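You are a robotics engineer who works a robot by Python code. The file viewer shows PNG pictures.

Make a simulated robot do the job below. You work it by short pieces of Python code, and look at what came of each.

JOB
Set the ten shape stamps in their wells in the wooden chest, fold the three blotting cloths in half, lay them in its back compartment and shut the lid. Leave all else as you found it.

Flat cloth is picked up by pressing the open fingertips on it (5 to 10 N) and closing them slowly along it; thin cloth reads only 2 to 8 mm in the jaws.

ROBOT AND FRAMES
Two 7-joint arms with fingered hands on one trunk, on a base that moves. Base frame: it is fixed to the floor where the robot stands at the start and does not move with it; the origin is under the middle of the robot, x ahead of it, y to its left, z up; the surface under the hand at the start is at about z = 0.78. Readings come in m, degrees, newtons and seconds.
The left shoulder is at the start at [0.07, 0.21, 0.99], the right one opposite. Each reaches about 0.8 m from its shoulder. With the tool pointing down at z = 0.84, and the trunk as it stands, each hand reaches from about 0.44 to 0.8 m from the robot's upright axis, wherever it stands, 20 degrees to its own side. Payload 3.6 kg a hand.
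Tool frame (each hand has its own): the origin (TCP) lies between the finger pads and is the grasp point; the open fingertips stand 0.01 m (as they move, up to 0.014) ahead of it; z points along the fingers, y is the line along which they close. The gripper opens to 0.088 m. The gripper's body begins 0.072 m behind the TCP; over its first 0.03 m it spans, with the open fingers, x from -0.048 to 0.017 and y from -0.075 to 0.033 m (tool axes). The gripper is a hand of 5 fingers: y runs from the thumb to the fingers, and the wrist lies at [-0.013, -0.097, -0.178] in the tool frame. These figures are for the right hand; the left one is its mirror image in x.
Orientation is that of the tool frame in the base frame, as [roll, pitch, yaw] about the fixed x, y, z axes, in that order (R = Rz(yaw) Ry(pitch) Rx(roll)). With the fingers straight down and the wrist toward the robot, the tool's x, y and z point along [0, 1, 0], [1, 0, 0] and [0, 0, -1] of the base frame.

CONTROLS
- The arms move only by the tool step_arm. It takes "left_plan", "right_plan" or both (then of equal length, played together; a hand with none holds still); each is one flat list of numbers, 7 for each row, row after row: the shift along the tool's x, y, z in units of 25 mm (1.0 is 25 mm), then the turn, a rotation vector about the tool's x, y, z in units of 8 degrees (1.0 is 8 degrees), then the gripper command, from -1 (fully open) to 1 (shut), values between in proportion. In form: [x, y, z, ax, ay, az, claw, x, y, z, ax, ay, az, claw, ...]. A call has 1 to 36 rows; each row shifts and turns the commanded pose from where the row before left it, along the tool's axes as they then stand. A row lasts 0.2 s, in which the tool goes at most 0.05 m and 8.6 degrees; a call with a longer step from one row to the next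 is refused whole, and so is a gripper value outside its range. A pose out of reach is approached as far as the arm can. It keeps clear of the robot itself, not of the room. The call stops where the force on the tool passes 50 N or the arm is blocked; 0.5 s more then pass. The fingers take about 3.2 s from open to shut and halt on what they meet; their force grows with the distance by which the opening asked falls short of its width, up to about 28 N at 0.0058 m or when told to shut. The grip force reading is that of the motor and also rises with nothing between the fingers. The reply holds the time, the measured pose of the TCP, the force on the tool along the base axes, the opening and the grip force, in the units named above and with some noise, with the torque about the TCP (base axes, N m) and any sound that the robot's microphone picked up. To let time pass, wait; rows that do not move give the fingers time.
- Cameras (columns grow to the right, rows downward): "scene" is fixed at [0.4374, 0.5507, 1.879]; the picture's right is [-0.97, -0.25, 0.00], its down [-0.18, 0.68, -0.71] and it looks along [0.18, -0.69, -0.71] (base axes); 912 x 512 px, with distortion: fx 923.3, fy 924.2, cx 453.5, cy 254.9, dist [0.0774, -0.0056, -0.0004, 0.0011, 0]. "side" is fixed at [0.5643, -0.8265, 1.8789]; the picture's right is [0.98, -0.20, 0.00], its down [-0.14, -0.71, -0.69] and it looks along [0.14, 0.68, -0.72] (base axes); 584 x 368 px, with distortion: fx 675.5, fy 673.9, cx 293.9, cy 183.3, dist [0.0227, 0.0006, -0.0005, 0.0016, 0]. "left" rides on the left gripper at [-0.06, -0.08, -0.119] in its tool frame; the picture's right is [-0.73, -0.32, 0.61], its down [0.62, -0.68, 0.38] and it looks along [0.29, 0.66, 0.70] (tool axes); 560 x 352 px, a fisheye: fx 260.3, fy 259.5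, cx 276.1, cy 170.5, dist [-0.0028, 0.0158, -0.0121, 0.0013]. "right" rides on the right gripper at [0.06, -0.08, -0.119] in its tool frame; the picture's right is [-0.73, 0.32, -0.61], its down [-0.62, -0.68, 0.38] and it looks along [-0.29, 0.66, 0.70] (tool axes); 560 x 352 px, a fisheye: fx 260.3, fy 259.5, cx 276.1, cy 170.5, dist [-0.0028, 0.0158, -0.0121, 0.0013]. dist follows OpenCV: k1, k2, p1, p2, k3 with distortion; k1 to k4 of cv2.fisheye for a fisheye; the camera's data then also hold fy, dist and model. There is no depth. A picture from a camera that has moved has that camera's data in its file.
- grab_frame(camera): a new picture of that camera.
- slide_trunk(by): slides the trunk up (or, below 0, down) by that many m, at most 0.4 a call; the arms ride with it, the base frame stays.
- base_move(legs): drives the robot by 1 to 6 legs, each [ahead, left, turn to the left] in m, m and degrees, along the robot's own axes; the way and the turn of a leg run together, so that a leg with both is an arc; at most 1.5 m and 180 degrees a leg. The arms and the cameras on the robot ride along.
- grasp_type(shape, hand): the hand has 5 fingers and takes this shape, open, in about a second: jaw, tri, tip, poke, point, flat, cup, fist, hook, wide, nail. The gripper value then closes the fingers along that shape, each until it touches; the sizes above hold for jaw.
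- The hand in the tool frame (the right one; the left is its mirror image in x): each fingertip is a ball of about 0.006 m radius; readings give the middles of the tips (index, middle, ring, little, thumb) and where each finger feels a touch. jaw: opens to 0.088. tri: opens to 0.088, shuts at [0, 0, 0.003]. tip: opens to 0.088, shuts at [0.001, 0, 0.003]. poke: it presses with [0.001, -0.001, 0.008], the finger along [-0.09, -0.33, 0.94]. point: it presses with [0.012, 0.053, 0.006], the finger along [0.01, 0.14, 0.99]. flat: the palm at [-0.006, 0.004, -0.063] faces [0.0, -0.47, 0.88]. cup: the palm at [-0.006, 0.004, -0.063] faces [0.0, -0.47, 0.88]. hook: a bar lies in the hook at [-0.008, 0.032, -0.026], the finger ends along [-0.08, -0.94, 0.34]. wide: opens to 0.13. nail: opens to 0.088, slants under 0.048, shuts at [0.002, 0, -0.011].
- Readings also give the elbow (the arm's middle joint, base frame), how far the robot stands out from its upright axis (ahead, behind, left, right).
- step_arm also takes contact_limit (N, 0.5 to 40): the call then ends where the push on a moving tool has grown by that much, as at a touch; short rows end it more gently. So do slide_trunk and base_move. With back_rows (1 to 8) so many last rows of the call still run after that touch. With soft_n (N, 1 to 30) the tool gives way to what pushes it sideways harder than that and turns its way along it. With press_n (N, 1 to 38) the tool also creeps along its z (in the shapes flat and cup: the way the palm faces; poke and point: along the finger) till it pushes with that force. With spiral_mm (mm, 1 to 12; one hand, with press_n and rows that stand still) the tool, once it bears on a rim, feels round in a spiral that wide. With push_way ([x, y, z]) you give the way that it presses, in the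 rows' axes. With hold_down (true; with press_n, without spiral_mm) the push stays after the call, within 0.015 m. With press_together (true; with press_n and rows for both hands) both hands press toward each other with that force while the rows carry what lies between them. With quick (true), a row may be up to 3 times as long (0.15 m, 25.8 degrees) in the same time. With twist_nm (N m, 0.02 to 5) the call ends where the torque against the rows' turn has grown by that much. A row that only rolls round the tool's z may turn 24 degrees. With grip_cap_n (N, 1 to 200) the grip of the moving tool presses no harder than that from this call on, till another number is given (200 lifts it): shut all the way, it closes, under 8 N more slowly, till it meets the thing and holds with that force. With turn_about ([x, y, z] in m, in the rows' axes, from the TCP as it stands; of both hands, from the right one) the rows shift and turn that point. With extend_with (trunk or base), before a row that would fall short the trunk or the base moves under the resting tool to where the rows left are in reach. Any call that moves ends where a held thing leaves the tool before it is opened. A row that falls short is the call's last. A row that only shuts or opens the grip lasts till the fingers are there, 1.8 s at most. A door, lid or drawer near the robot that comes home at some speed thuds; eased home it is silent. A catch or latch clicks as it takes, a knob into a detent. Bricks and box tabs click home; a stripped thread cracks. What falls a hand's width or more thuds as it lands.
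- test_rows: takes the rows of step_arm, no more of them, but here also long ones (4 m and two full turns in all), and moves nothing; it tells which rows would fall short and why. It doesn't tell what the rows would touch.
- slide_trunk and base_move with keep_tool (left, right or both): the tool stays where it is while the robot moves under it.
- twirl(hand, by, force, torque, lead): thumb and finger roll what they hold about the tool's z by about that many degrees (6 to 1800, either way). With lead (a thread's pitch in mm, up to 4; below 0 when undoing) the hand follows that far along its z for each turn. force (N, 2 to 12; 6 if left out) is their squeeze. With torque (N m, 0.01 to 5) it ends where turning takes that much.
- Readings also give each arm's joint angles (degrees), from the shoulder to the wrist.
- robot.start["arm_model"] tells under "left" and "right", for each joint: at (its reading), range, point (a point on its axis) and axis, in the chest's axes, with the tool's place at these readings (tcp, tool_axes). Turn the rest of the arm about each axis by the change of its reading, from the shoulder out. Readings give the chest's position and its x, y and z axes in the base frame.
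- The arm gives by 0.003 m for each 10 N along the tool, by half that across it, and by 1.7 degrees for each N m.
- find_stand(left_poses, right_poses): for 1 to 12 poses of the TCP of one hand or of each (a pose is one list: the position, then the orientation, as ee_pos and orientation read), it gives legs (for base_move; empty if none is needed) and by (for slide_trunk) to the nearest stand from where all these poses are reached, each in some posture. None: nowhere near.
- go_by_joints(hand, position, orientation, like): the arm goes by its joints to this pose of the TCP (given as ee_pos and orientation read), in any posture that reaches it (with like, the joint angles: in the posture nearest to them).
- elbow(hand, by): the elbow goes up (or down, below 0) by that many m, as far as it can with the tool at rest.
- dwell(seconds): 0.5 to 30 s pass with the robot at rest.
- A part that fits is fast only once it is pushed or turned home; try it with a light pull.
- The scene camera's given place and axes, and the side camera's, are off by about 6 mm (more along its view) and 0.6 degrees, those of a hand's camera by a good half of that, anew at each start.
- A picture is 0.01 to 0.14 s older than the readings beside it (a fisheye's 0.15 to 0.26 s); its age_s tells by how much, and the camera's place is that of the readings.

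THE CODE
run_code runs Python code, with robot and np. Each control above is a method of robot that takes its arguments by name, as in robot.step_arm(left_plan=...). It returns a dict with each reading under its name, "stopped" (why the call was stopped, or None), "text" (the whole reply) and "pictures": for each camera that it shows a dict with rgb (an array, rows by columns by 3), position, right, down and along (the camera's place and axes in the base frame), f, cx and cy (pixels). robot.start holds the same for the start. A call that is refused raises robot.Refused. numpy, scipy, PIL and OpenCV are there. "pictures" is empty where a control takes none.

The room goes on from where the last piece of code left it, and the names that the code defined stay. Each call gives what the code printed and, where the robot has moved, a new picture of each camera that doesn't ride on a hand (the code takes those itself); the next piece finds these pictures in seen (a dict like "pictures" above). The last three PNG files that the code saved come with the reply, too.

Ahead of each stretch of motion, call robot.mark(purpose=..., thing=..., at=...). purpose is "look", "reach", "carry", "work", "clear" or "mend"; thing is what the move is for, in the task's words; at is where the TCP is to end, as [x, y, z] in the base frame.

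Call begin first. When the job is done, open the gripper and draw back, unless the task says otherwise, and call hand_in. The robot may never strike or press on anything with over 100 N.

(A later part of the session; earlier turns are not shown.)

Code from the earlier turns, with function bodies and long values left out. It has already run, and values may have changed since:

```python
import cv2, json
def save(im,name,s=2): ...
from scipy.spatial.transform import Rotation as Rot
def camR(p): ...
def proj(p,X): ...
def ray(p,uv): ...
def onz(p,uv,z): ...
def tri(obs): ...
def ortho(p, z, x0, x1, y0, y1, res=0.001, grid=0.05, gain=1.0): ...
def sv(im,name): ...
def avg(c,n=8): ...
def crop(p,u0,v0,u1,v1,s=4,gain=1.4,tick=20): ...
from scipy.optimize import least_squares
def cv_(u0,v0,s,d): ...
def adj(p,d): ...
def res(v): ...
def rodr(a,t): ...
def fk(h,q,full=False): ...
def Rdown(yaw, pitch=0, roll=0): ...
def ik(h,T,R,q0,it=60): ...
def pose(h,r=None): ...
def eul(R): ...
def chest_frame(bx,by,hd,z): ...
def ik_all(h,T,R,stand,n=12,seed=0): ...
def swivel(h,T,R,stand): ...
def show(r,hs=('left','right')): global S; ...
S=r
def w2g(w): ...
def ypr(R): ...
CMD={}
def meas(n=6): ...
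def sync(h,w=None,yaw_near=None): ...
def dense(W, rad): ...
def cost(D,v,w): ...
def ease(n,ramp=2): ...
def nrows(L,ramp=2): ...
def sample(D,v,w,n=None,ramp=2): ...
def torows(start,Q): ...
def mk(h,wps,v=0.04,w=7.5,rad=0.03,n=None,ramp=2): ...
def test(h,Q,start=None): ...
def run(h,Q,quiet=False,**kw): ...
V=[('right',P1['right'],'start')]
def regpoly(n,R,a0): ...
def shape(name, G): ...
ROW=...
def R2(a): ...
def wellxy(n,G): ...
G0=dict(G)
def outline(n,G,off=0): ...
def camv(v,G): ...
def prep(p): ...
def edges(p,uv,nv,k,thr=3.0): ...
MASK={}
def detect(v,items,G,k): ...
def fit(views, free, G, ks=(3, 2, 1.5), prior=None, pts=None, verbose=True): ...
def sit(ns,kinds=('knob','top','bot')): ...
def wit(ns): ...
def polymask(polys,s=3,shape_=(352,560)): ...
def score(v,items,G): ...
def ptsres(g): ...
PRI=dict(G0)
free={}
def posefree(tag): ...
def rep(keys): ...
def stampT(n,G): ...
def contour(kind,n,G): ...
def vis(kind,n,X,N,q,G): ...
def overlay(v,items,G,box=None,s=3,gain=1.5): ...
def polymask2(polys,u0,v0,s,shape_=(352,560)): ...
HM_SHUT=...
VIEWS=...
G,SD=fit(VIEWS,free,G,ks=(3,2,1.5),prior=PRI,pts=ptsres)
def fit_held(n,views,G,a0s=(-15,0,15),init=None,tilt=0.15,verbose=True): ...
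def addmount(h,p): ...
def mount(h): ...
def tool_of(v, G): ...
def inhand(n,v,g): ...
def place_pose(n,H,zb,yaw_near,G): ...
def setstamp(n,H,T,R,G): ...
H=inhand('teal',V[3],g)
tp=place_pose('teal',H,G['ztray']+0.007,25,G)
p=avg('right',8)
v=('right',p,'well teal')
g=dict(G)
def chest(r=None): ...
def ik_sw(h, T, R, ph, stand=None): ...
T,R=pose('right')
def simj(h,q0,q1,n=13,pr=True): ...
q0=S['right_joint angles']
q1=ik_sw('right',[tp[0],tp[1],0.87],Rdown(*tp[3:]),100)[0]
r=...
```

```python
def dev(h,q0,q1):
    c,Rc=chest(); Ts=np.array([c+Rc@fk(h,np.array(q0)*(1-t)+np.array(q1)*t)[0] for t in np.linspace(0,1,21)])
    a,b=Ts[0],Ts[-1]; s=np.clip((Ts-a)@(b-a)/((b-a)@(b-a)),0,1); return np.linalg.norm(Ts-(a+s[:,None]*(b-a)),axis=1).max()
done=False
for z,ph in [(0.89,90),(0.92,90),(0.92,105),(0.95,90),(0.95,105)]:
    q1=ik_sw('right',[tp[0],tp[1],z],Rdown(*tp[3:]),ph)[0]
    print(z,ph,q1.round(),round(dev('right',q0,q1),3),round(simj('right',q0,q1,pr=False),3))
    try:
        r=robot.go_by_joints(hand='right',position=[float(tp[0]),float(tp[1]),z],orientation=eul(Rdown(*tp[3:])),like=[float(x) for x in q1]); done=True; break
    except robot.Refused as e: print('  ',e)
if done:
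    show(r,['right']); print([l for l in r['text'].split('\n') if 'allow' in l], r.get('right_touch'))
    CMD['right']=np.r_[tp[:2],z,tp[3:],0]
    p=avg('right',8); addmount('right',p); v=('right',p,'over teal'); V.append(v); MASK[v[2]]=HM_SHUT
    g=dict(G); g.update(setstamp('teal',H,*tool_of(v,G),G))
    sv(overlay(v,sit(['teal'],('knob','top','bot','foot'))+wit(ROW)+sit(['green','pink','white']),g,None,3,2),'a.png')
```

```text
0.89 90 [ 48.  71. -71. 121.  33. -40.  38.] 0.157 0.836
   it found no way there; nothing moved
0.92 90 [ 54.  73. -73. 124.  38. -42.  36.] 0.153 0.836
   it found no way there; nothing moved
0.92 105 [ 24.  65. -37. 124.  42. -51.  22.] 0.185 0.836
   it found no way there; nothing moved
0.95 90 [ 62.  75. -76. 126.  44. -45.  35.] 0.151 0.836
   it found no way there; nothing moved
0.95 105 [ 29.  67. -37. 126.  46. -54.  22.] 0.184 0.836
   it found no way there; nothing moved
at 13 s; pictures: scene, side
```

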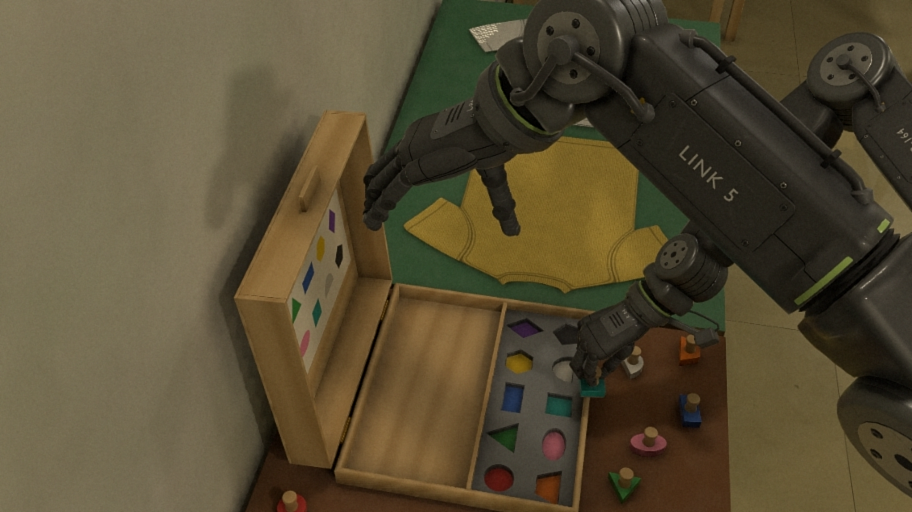

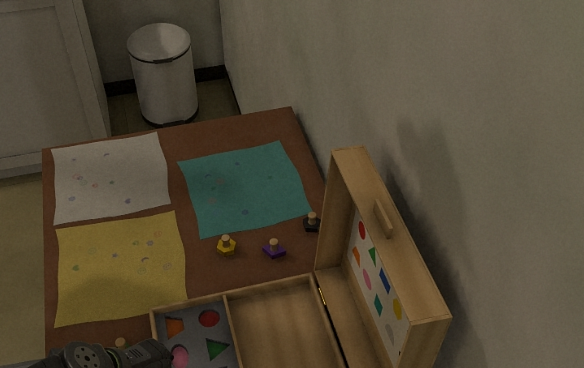

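```python
done=False
for z,ph in [(0.87,95),(0.89,90),(0.92,90)]:
    q1=ik_sw('right',[tp[0],tp[1],z],Rdown(*tp[3:]),ph)[1]
    print(z,ph,q1.round(),round(dev('right',q0,q1),3),round(simj('right',q0,q1,pr=False),3))
    if simj('right',q0,q1,pr=False)<0.828: continue
    try:
        r=robot.go_by_joints(hand='right',position=[float(tp[0]),float(tp[1]),z],orientation=eul(Rdown(*tp[3:])),like=[float(x) for x in q1]); done=True; break
    except robot.Refused as e: print('  ',e)
if done:
    show(r,['right']); print([l for l in r['text'].split('\n') if 'allow' in l], r.get('right_touch'))
    CMD['right']=np.r_[tp[:2],z,tp[3:],0]
    p=avg('right',8); addmount('right',p); v=('right',p,'over teal'); V.append(v); MASK[v[2]]=HM_SHUT
    g=dict(G); g.update(setstamp('teal',H,*tool_of(v,G),G))
    sv(overlay(v,sit(['teal'],('knob','top','bot','foot'))+wit(ROW)+sit(['green','pink','white']),g,None,3,2),'a.png')
```

```text
0.87 95 [  34.   68.  -58.  119. -148.   41. -147.] 0.14 0.83
right t 16.5 [ 0.4903 -0.2386  0.8693] yaw 29.6 z-axis [ 0.231 -0.031 -0.972] F [0.6, -0.3, -0.3] w 0.0073 ff 11.6 q [33.5, 67.9, -57.1, 119.9, -148.4, 40.8, -147.0] elb [0.159, -0.485, 1.083]
[] [[0.003, 0.0014, 0.0023], [-0.0046, 0.0051, 0.0026], None, None, [-0.0009, -0.009, 0.0008]]
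at 16 s; pictures: scene, side, a.png
```

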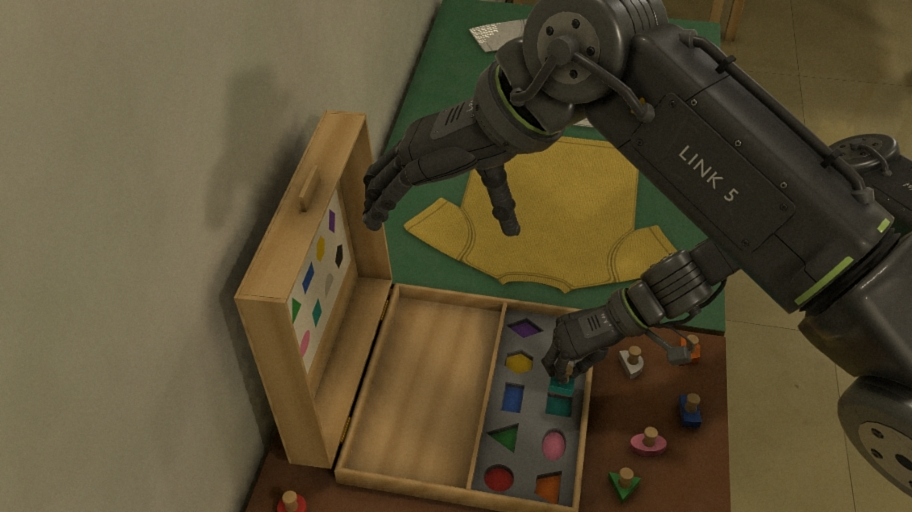

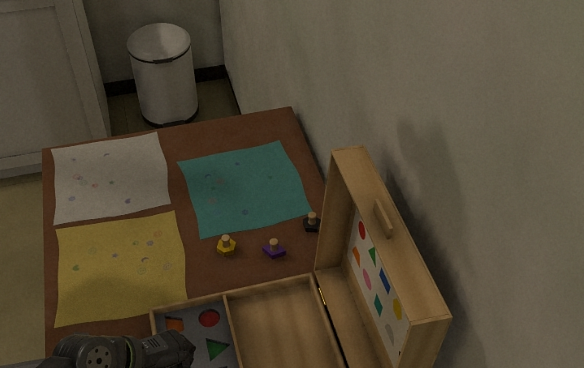

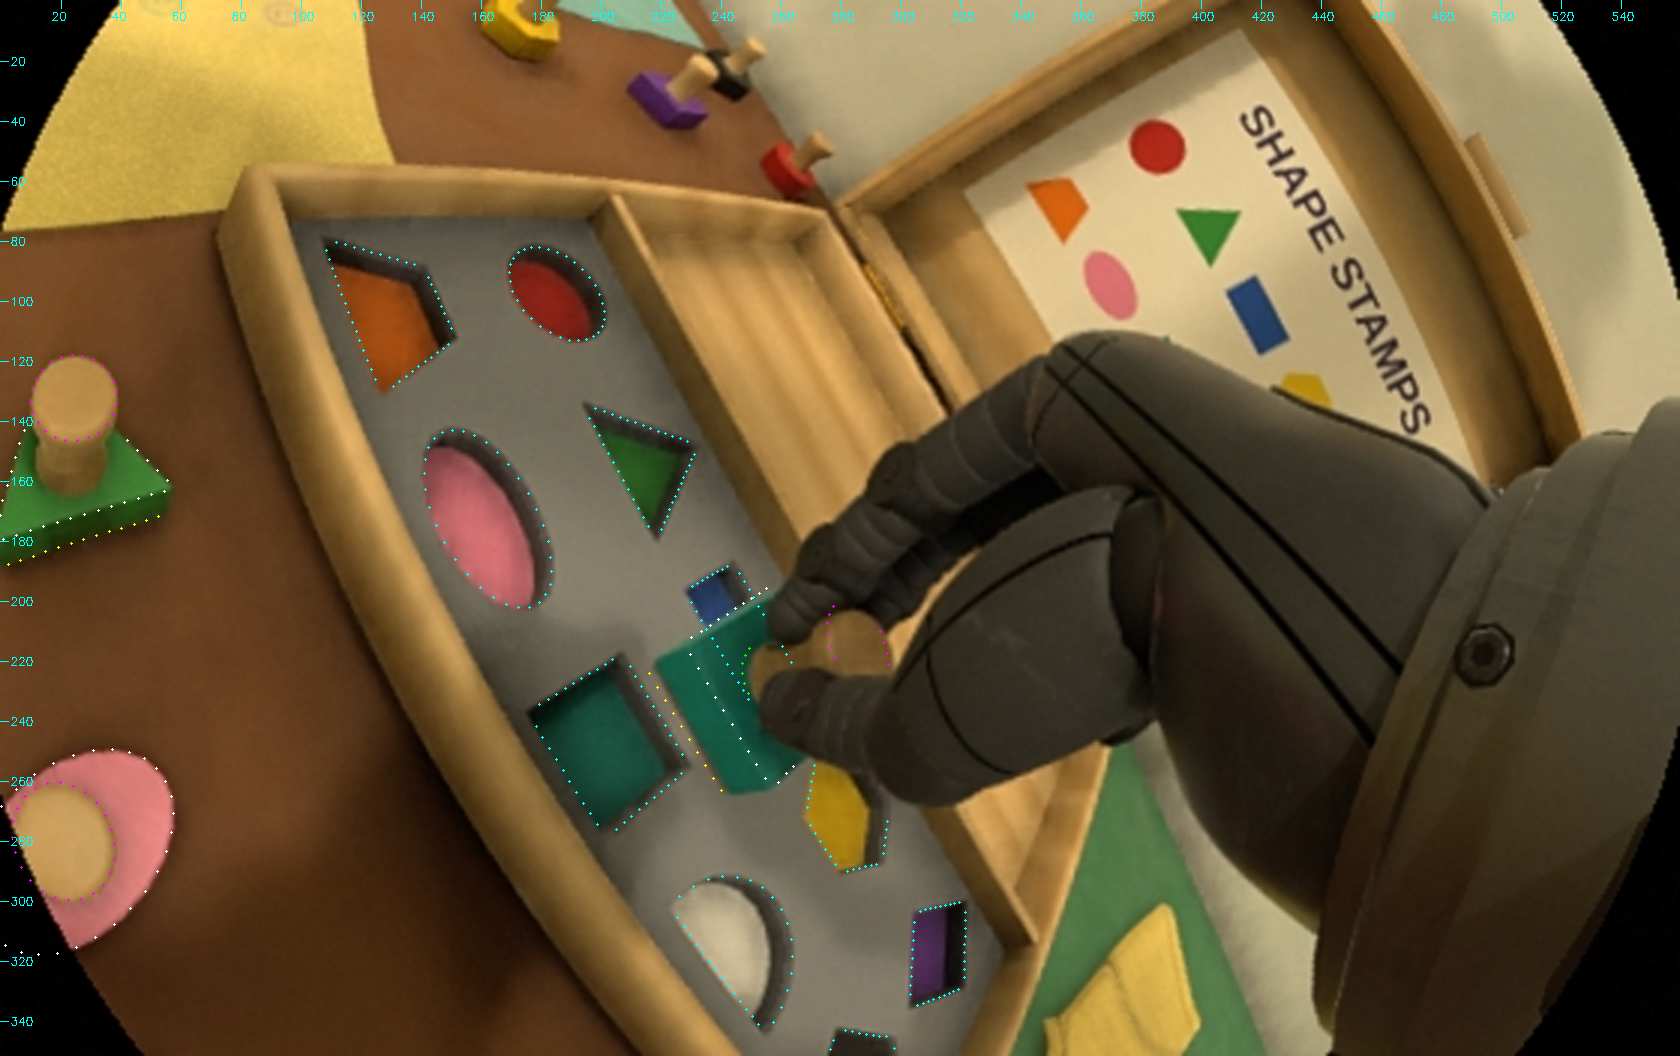

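```python
def handmask(vs,h,T,R,G):
    q=camv(vs,G); m=np.zeros(vs[1]['rgb'].shape[:2],np.uint8); sg=1 if h=='right' else -1
    segs=[((.007,.005,.003),(.008,.019,-.010),.008),((.008,.019,-.010),(.008,.022,-.045),.010),((-.007,.007,.003),(-.009,.022,-.010),.008),((-.009,.022,-.010),(-.009,.025,-.045),.010),
          ((0,-.012,.002),(0,-.03,-.03),.010),((0,-.03,-.03),(0,-.035,-.07),.016),((-.03,.015,-.03),(-.035,.005,-.05),.015),((-.012,.0,-.065),(-.012,-.05,-.12),.035),((-.012,-.05,-.12),(-.013,-.097,-.178),.05),((.06,-.08,-.119),(.07,-.095,-.135),.022)]
    for a,b,rad in segs:
        for t in np.linspace(0,1,8):
            X=T+R@((np.array(a)*(1-t)+np.array(b)*t)*[sg,1,1]); u=proj(q,X)
            cv2.circle(m,(int(round(u[0])),int(round(u[1]))),int(round(rad*q['f']/np.linalg.norm(X-q['position']))),1,-1)
    return m>0
free.update(posefree('well teal')); free.update(posefree('over teal'))
for n in ROW: free['wox_'+n]=0.0003; free['woy_'+n]=0.0003
VIEWS+=[(V[4],sit(['green','pink','yellow','purple','red'])+wit(['red','green','orange','pink','white','purple','black'])),(V[5],sit(['green','purple','red'])+wit(['red','green','orange','pink','teal','white','purple']))]
G,SD=fit(VIEWS,free,G,ks=(2,1.5),prior=PRI,pts=ptsres)
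rep([k for k in free if k.startswith('right') or 'over' in k or k.startswith('wo') or k in G0 and k[:2] not in('x_','y_','a_') and k[-1] not in '012345'])
FULL=('knob','top','bot','foot')
def measure_held(h,n,H,tag,wells,others=(),scene=True,a0s=(0,),v=None,extra=None):
    global G
    if v is None:
        p=avg(h,8); addmount(h,p); v=(h,p,tag); V.append(v)
    MASK[v[2]]=HMS[h]
    it=wit(wells)+sit(others)
    if it:
        fr={k:s*1.5 for k,s in posefree(v[2]).items()}; G,_=fit([(v,it)],fr,G,ks=(2.5,1.5),prior={},verbose=False)
        print('view correction',[round(G[k]*1000,2) if i<3 else round(np.degrees(G[k]),2) for i,k in enumerate(fr)])
    T,R=tool_of(v,G); views=[(v,sit([n],FULL))]
    for cam in (['scene'] if scene is True else (scene or [])):
        vs=(cam,avg(cam,6),cam+tag); MASK[vs[2]]=handmask(vs,h,T,R,G); views.append((vs,sit([n],('top','bot'))))
    g=fit_held(n,views,G,a0s=a0s,init=setstamp(n,H,T,R,G))
    H2=inhand(n,v,g); print('in hand',(H2[0]*1000).round(1),'lean',np.degrees(H2[1][:2,2]).round(1),' to well mm',((stampT(n,g)[0][:2]-wellxy(n,g))*1000).round(2),'over tray %.1f'%((stampT(n,g)[0][2]-g['ztray'])*1000))
    c=proj(camv(v,g),stampT(n,g)[0]).astype(int); ims=[overlay(v,sit([n],FULL)+wit(wells),g,(c[0]-55,c[1]-60,c[0]+70,c[1]+60),7,2.2)]
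    for vs,_ in views[1:]:
        c=proj(camv(vs,g),stampT(n,g)[0]).astype(int); Hh,W=vs[1]['rgb'].shape[:2]; c=np.clip(c,[30,40],[W-30,Hh-30])
        ims.append(overlay(vs,sit([n],('top','bot'))+wit(wells),g,(c[0]-30,c[1]-40,c[0]+30,c[1]+30),12,2.2))
    sv(np.hstack(ims),'held.png')
    return H2,v,g
HMS={'right':HM_SHUT}
H,v,g=measure_held('right','teal',H,'over teal',['red','green','orange','pink','teal','white','purple'],v=V[5])
tp=place_pose('teal',H,G['ztray']+0.005,25,G); print(tp,CMD['right'],tool_of(v,G)[0])
```

```text
n 4793 rms 0.377
right0 -0.45±0.85, right1 1.20±0.87, right2 2.75±0.89, right3 0.03±0.08, right4 0.24±0.06, right5 -0.02±0.08, red_r 18.01±0.09, green_r 24.80±0.10, blue_a 12.13±0.06, blue_b 22.89±0.07, yellow_r 20.71±0.13, purple_a 25.98±0.29, purple_b 17.92±0.20, or_f 15.16±0.32, or_n 12.92±0.29, or_s 11.75±0.26, or_l 23.66±0.24, pink_a 14.50±0.08, pink_b 24.30±0.09, teal_a 16.44±0.07, wh_f 15.72±0.21, wh_n 12.58±0.16, wh_b 22.00±0.15, black_r 21.11±0.14, clr 1.65±0.05, hpl 12.92±0.12, hkn 36.11±0.14, rkn 8.85±0.03, dx 65.67±0.24, dy 65.67±0.13, ztab 786.56±1.29, ztray 798.91±1.27, tx 523.66±0.67, ty -238.19±0.74, tyaw 3.85±0.12, hover teal|0 -0.04±0.25, hover teal|1 0.60±0.23, hover teal|2 -0.29±0.22, hover teal|3 -0.05±0.04, hover teal|4 -0.02±0.05, hover teal|5 -0.06±0.04, over teal|0 -0.13±0.29, over teal|1 0.06±0.23, over teal|2 0.02±0.26, over teal|3 0.00±0.04, over teal|4 -0.04±0.06, over teal|5 0.04±0.05, wox_red 0.02±0.21, woy_red -0.07±0.19, wox_green 0.05±0.18, woy_green 0.05±0.16, wox_blue -0.01±0.19, woy_blue 0.09±0.19, wox_yellow -0.04±0.21, woy_yellow -0.08±0.20, wox_purple -0.03±0.22, woy_purple -0.02±0.20, wox_orange 0.05±0.25, woy_orange 0.00±0.19, wox_pink 0.01±0.19, woy_pink 0.05±0.17, wox_teal -0.04±0.18, woy_teal -0.02±0.15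, wox_white -0.19±0.21, woy_white -0.08±0.19, wox_black 0.18±0.21, woy_black 0.08±0.20
view correction [np.float64(-0.33), np.float64(-0.14), np.float64(0.23), np.float64(0.04), np.float64(-0.07), np.float64(0.09)]
teal score 52.5 x_teal 492.84±0.37, y_teal -241.51±0.32, dz_teal 58.27±0.36, a_teal 1.32±0.84, rx_teal 0.30±0.75, ry_teal -8.60±0.84
in hand [-0.2 -4.1 24.3] lean [-4.2  3.2]  to well mm [ 1.98 -1.09] over tray 45.9
[ 0.4922 -0.2373  0.8283 31.4348 -3.1818 -4.2351] [  0.4908  -0.2385   0.87    28.1507 -10.9293  -8.0094   0.    ] [ 0.4907 -0.2386  0.8692]
at 16 s; pictures: held.png
```

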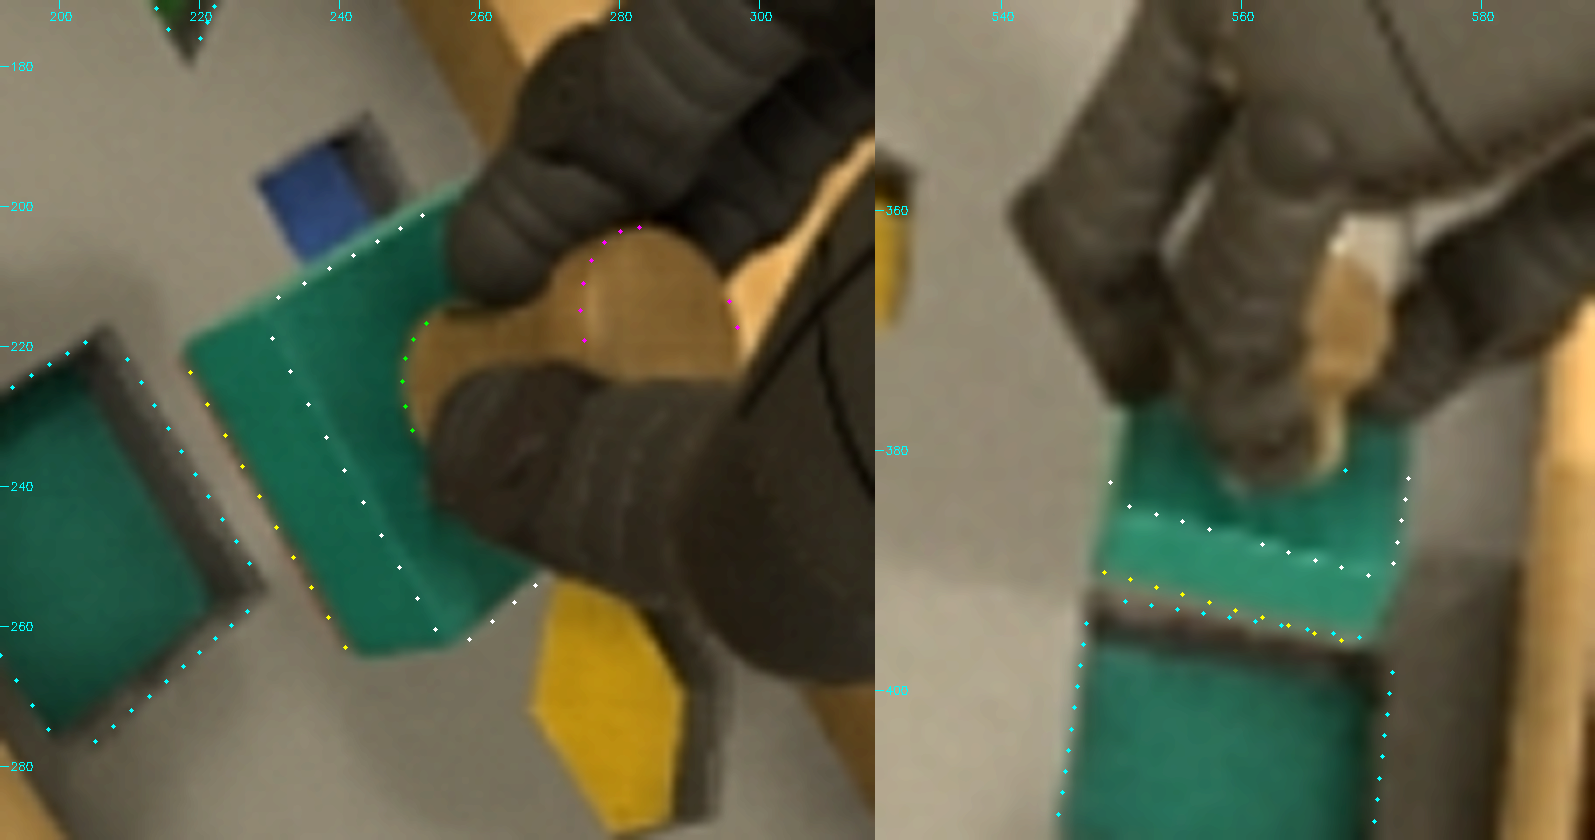

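```python
def ok(h,Q):
    t=test(h,Q)
    if 'every row is in reach' not in t: print(t); return False
    return True
def go(h,wps,v=0.04,w=7.5,rad=0.03,ramp=2,**kw):
    Q=mk(h,wps,v,w,rad,ramp=ramp)
    if not ok(h,Q): raise RuntimeError('not in reach')
    return run(h,Q,**kw)
r=go('right',[np.r_[tp,0]],v=0.02,ramp=1); print(r.get('right_touch'))
H,v,g=measure_held('right','teal',H,'low teal',['red','green','orange','pink','white','purple'])
tp=place_pose('teal',H,G['ztray']+0.005,25,G); print(tp,CMD['right'],tool_of(v,G)[0])
```

```text
right t 17.8 [ 0.4921 -0.2375  0.8281] yaw 31.6 z-axis [ 0.088 -0.036 -0.995] F [0.1, 0.3, 0.7] w 0.0081 ff 10.2 q [37.6, 63.3, -62.1, 111.1, -135.9, 41.7, -158.5] elb [0.179, -0.473, 1.07]
  err mm [-0.1 -0.2 -0.2] deg [-0.13 -0.1  -0.03] rows 4
   ["right joints allow a turn about the tool's z of: [60.0, -10.0]"]
[[0.003, 0.0019, 0.0029], [-0.0075, 0.004, 0.0023], None, None, [-0.0004, -0.0076, 0.0003]]
view correction [np.float64(0.36), np.float64(-0.59), np.float64(-0.81), np.float64(-0.12), np.float64(-0.18), np.float64(-0.19)]
teal score 50.5 x_teal 489.95±0.37, y_teal -240.04±0.37, dz_teal 20.20±0.42, a_teal -10.88±0.98, rx_teal -1.74±0.88, ry_teal 0.18±0.97
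in hand [ 0.3 -4.9 22.4] lean [-2.9  4.5]  to well mm [-0.92  0.38] over tray 7.9
[ 0.4924 -0.2376  0.8266 45.883  -4.5042 -2.9267] [ 0.4922 -0.2373  0.8283 31.4348 -3.1818 -4.2351  0.    ] [ 0.4923 -0.237   0.8294]
at 18 s; pictures: scene, side, held.png
```

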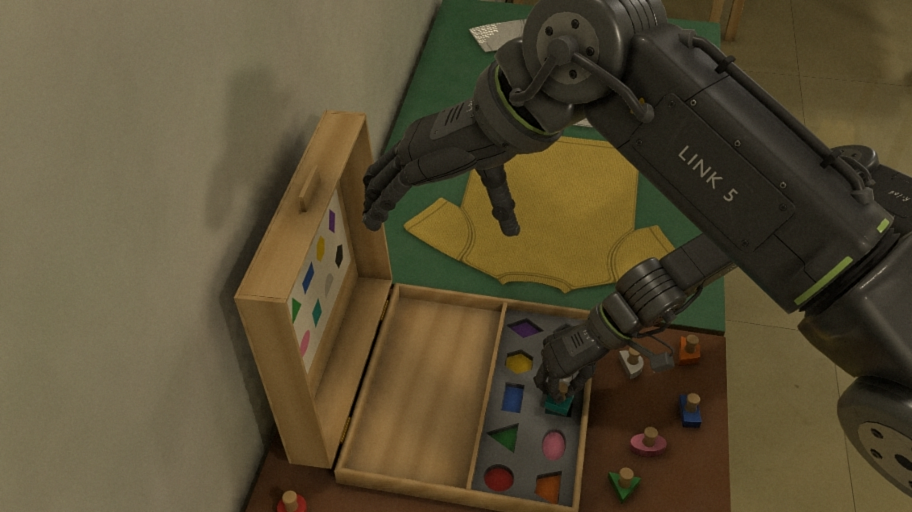

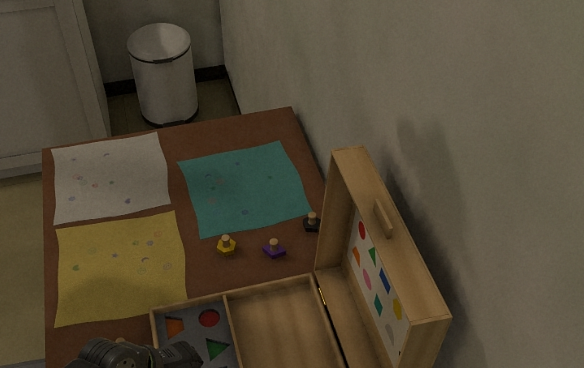

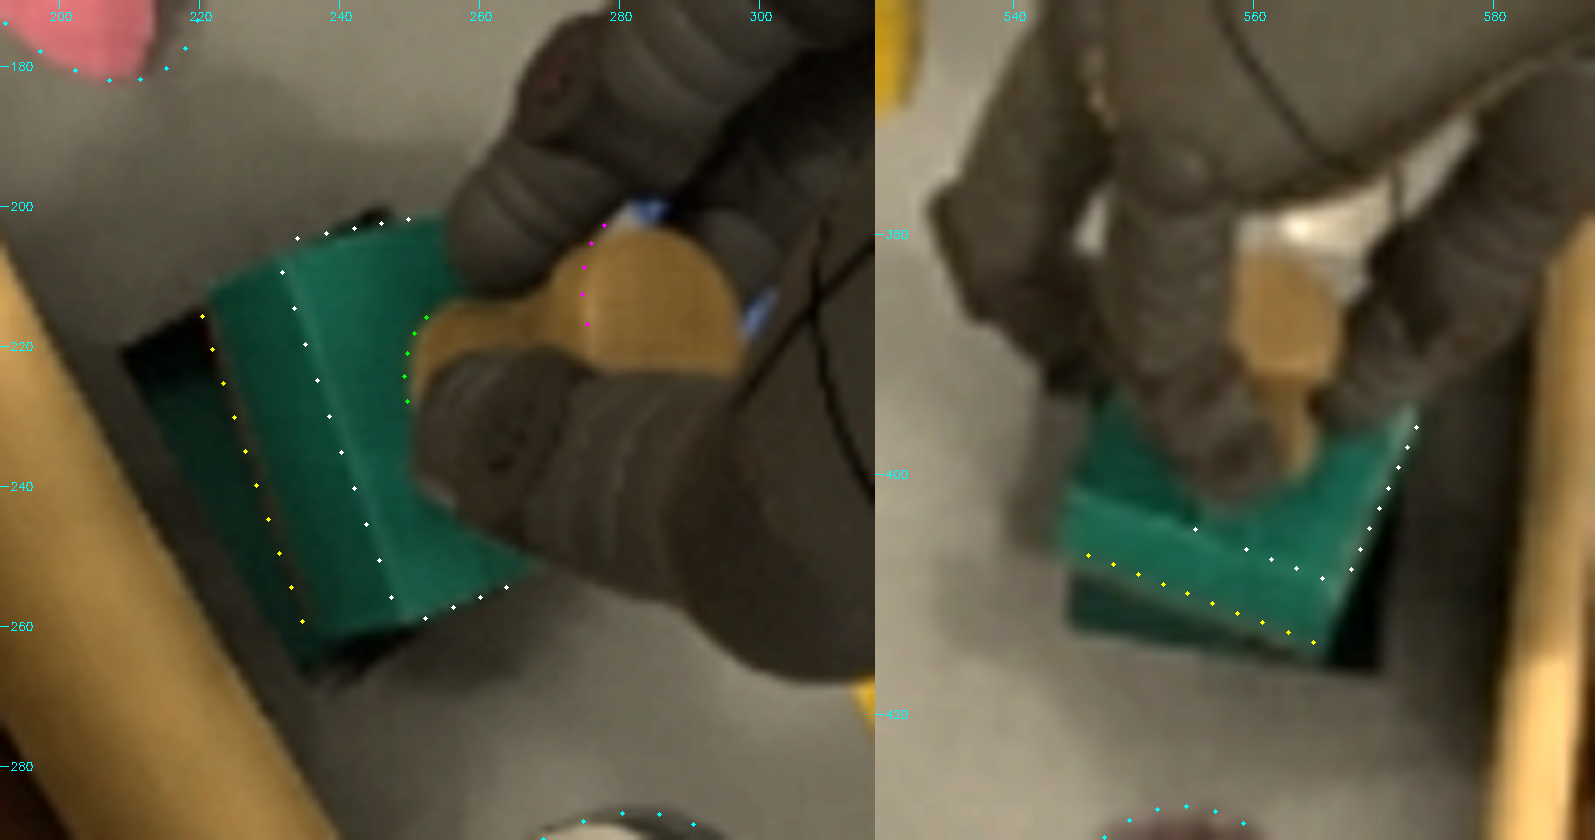

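```python
def target(h,n,H,v,zb):
    # commanded pose that puts the held stamp level over its well, by a step relative to the true pose in view v
    T,R=tool_of(v,G); tp=place_pose(n,H,zb,CMD[h][3],G)
    Rc=Rdown(*CMD[h][3:6]); dR=Rc@R.T; dT=CMD[h][:3]-T
    a=ypr(dR@Rdown(*tp[3:])); a[0]+=360*np.round((CMD[h][3]-a[0])/360)
    return np.r_[tp[:3]+dT*0.7,a]
tp=target('right','teal',H,v,G['ztray']+0.003); print(tp)
r=go('right',[np.r_[tp,0]],v=0.01,w=5,ramp=1); print(r['right_fingertips'],r.get('right_touch'))
H,v,g=measure_held('right','teal',H,'low2 teal',['red','green','orange','pink','white','purple'])
print(target('right','teal',H,v,G['ztray']+0.003))
```

```text
[ 0.4924 -0.2378  0.8239 46.0918 -4.2705 -2.7753]
right t 19.3 [ 0.4924 -0.2382  0.8237] yaw 46.3 z-axis [ 0.086  0.021 -0.996] F [-0.3, 0.5, 0.3] w 0.0065 ff 13.3 q [87.5, 62.2, -124.2, 104.5, -111.7, 14.1, -172.1] elb [0.233, -0.47, 1.167]
  err mm [-0.  -0.4 -0.2] deg [0.07 0.03 0.01] rows 4
   ["right joints allow a turn about the tool's z of: [0.0, 0.0]"]
[[0.0063, 0.003, 0.0039], [-0.0102, 0.0071, 0.003], [-0.0216, -0.0039, -0.0547], [-0.031, -0.0048, -0.0592], [0.0019, -0.0109, 0.0016]] [[0.0015, 0.002, 0.0027], [-0.0085, 0.0035, 0.0025], None, None, [-0.0017, -0.0083, 0.0013]]
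view correction [np.float64(0.21), np.float64(-0.56), np.float64(0.24), np.float64(-0.02), np.float64(-0.0), np.float64(-0.01)]
teal score 51.4 x_teal 491.08±0.37, y_teal -241.37±0.33, dz_teal 13.43±0.36, a_teal -0.48±0.99, rx_teal -0.91±0.76, ry_teal 4.48±0.90
in hand [-0.3 -5.6 23.7] lean [-5.3  8. ]  to well mm [ 0.21 -0.96] over tray 1.1
[ 0.4902 -0.2372  0.8259 50.1609 -8.0385 -5.3605]
at 19 s; pictures: scene, side, held.png
```

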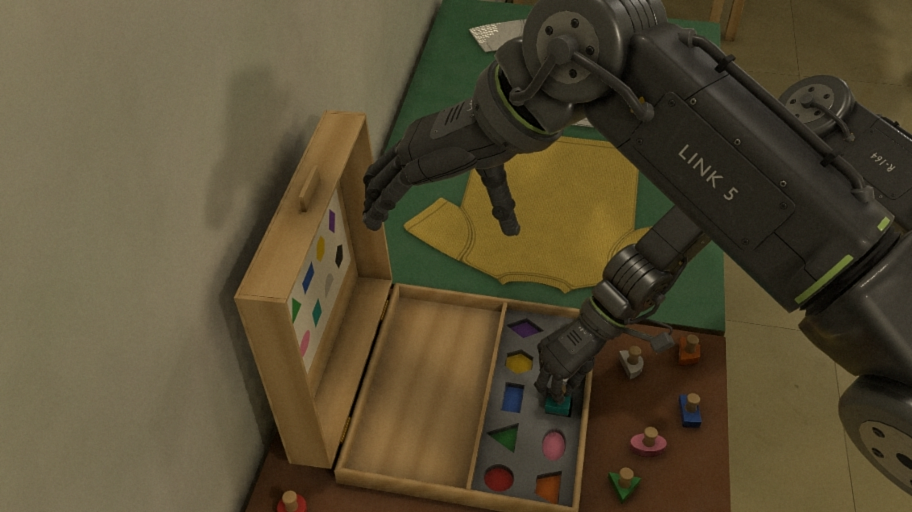

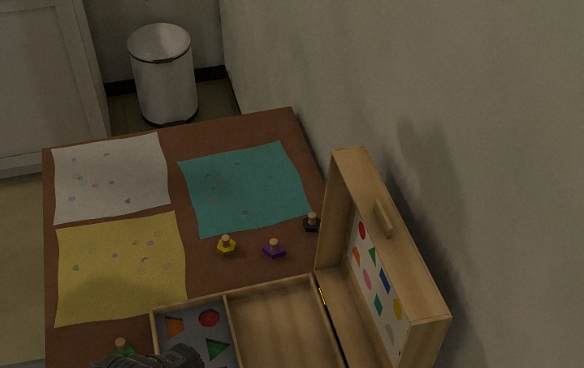

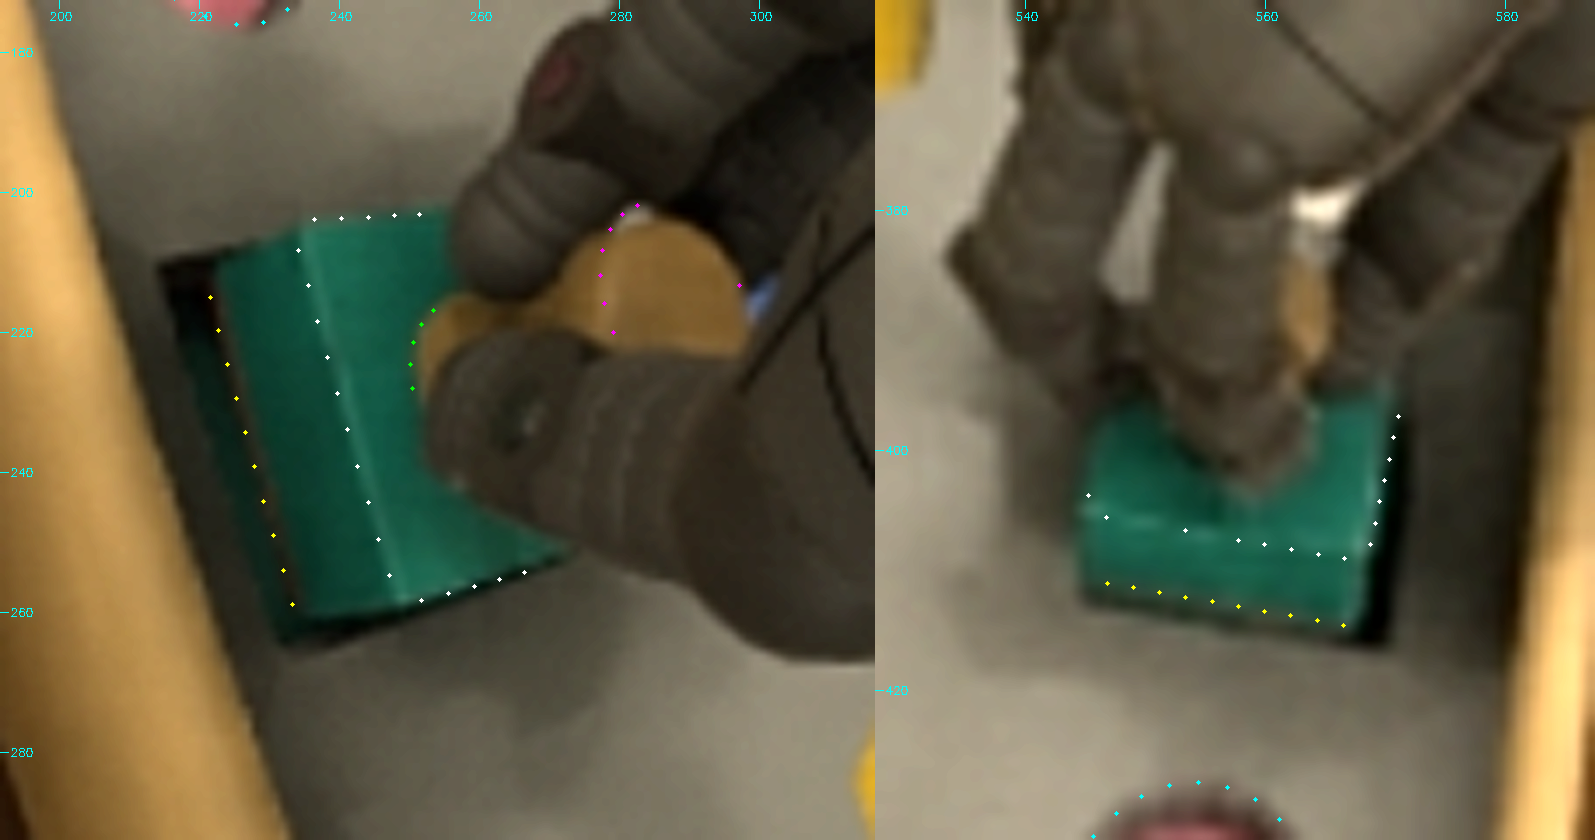

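```python
t1=target('right','teal',H,v,G['ztray']+0.001); t2=target('right','teal',H,v,G['ztray']-0.008)
Q=np.array([np.r_[t1,0],np.r_[(t1*2+t2)/3,0],np.r_[(t1+t2*2)/3,0],np.r_[t2,0]])
if ok('right',Q):
    r=run('right',Q,contact_limit=4); print(r['right_fingertips'],r.get('right_touch'))
    H,v,g=measure_held('right','teal',H,'in teal',['red','green','orange','pink','white','purple'])
```

```text
STOPPED: stopped in row 4 (right hand): the force on the tool changed by as much as was asked; the commanded pose now lies on the row's line, as far along as the tool got
right t 20.7 [ 0.4899 -0.2376  0.8217] yaw 50.8 z-axis [ 0.156  0.044 -0.987] F [-2.0, -0.2, 1.3] w 0.0062 ff 14.1 q [89.8, 61.9, -129.8, 104.4, -114.8, 6.7, -173.4] elb [0.234, -0.47, 1.173]
  err mm [-0.3 -0.4  6.8] deg [-0.22  0.26 -0.09] rows 4
   ["right joints allow a turn about the tool's z of: [0.0, 0.0]", "stopped in row 4 (right hand): the force on the tool changed by as much as was asked; the commanded pose now lies on the row's line, as far along as the tool got"]
[[0.0063, 0.003, 0.0039], [-0.0078, 0.0072, 0.0023], [-0.0216, -0.0039, -0.0547], [-0.031, -0.0048, -0.0592], [0.0012, -0.0123, 0.0021]] [[0.0031, 0.0021, 0.0012], [-0.0062, 0.0041, 0.003], None, None, [-0.0001, -0.0085, 0.0022]]
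view correction [np.float64(0.35), np.float64(-0.47), np.float64(0.13), np.float64(-0.02), np.float64(-0.03), np.float64(-0.06)]
teal score 60.0 x_teal 490.92±0.36, y_teal -241.27±0.30, dz_teal 9.61±0.29, a_teal 3.55±0.94, rx_teal -2.18±0.79, ry_teal 0.45±1.00
in hand [-0.8 -6.  25.4] lean [-4.2  9.7]  to well mm [ 0.05 -0.85] over tray -2.7
at 21 s; pictures: scene, side, held.png
```

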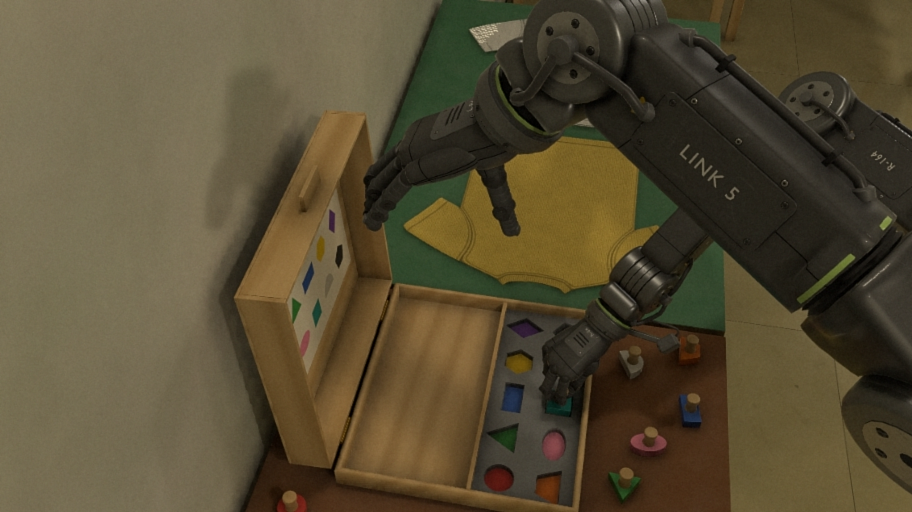

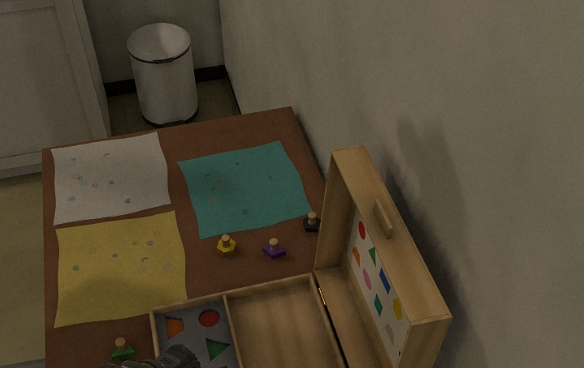

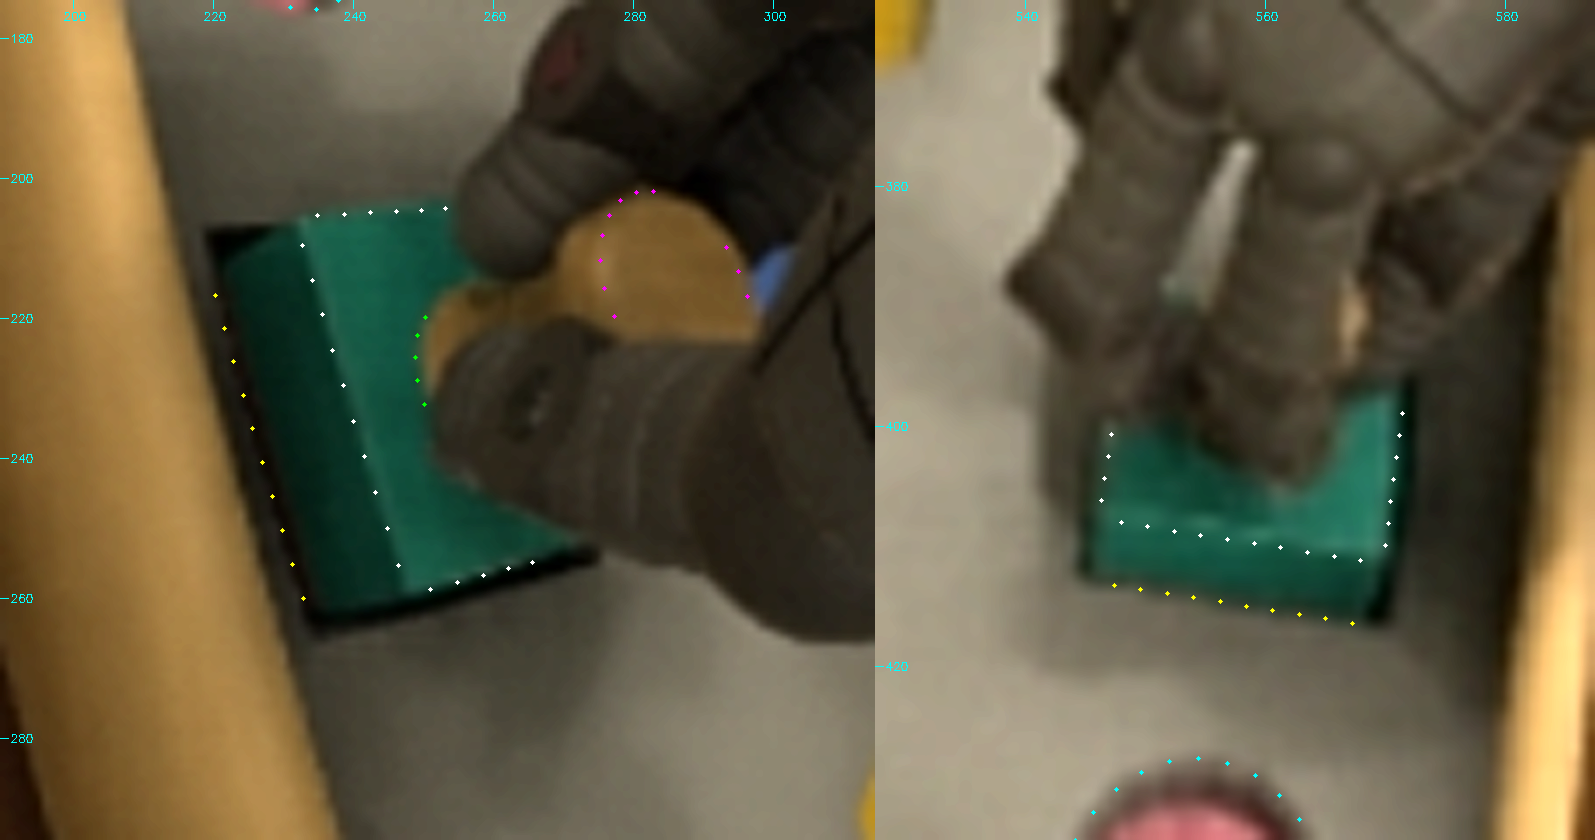

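```python
sync('right',0.0); c=CMD['right'].copy()
Q=np.array([c-[0,0,0.002,0,0,0,0],c-[0,0,0.004,0,0,0,0],c-[0,0,0.0055,0,0,0,0]])
if ok('right',Q):
    r=run('right',Q,contact_limit=6); print(r['right_fingertips'],r.get('right_touch'),r['right_wrist_torque'])
    H,v,g=measure_held('right','teal',H,'in2 teal',['red','green','orange','pink','white','purple'])
```

```text
right t 21.9 [ 0.4904 -0.2373  0.8167] yaw 50.7 z-axis [ 0.156  0.044 -0.987] F [-0.9, 0.0, 3.7] w 0.0062 ff 14.2 q [90.6, 60.8, -131.8, 103.8, -120.4, 5.3, -167.1] elb [0.239, -0.468, 1.173]
  err mm [0.5 0.3 0.5] deg [ 0.  -0.  -0.1] rows 3
   ["right joints allow a turn about the tool's z of: [0.0, 0.0]"]
[[0.0063, 0.003, 0.0039], [-0.0078, 0.0072, 0.0023], [-0.0216, -0.0039, -0.0547], [-0.031, -0.0048, -0.0592], [0.0011, -0.0111, 0.0013]] [[0.0023, 0.0022, 0.0008], [-0.0068, 0.005, 0.0033], None, None, [0.0002, -0.0081, 0.0024]] [-0.03, 0.0, -0.05]
view correction [np.float64(0.36), np.float64(-0.61), np.float64(-0.05), np.float64(0.01), np.float64(-0.03), np.float64(-0.1)]
teal score 48.4 x_teal 491.19±0.35, y_teal -240.80±0.42, dz_teal 6.27±0.38, a_teal 3.44±1.17, rx_teal -1.84±1.07, ry_teal -0.79±0.85
in hand [-0.7 -5.9 24.1] lean [-3.5  8.6]  to well mm [ 0.33 -0.38] over tray -6.1
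at 22 s; pictures: scene, side, held.png
```

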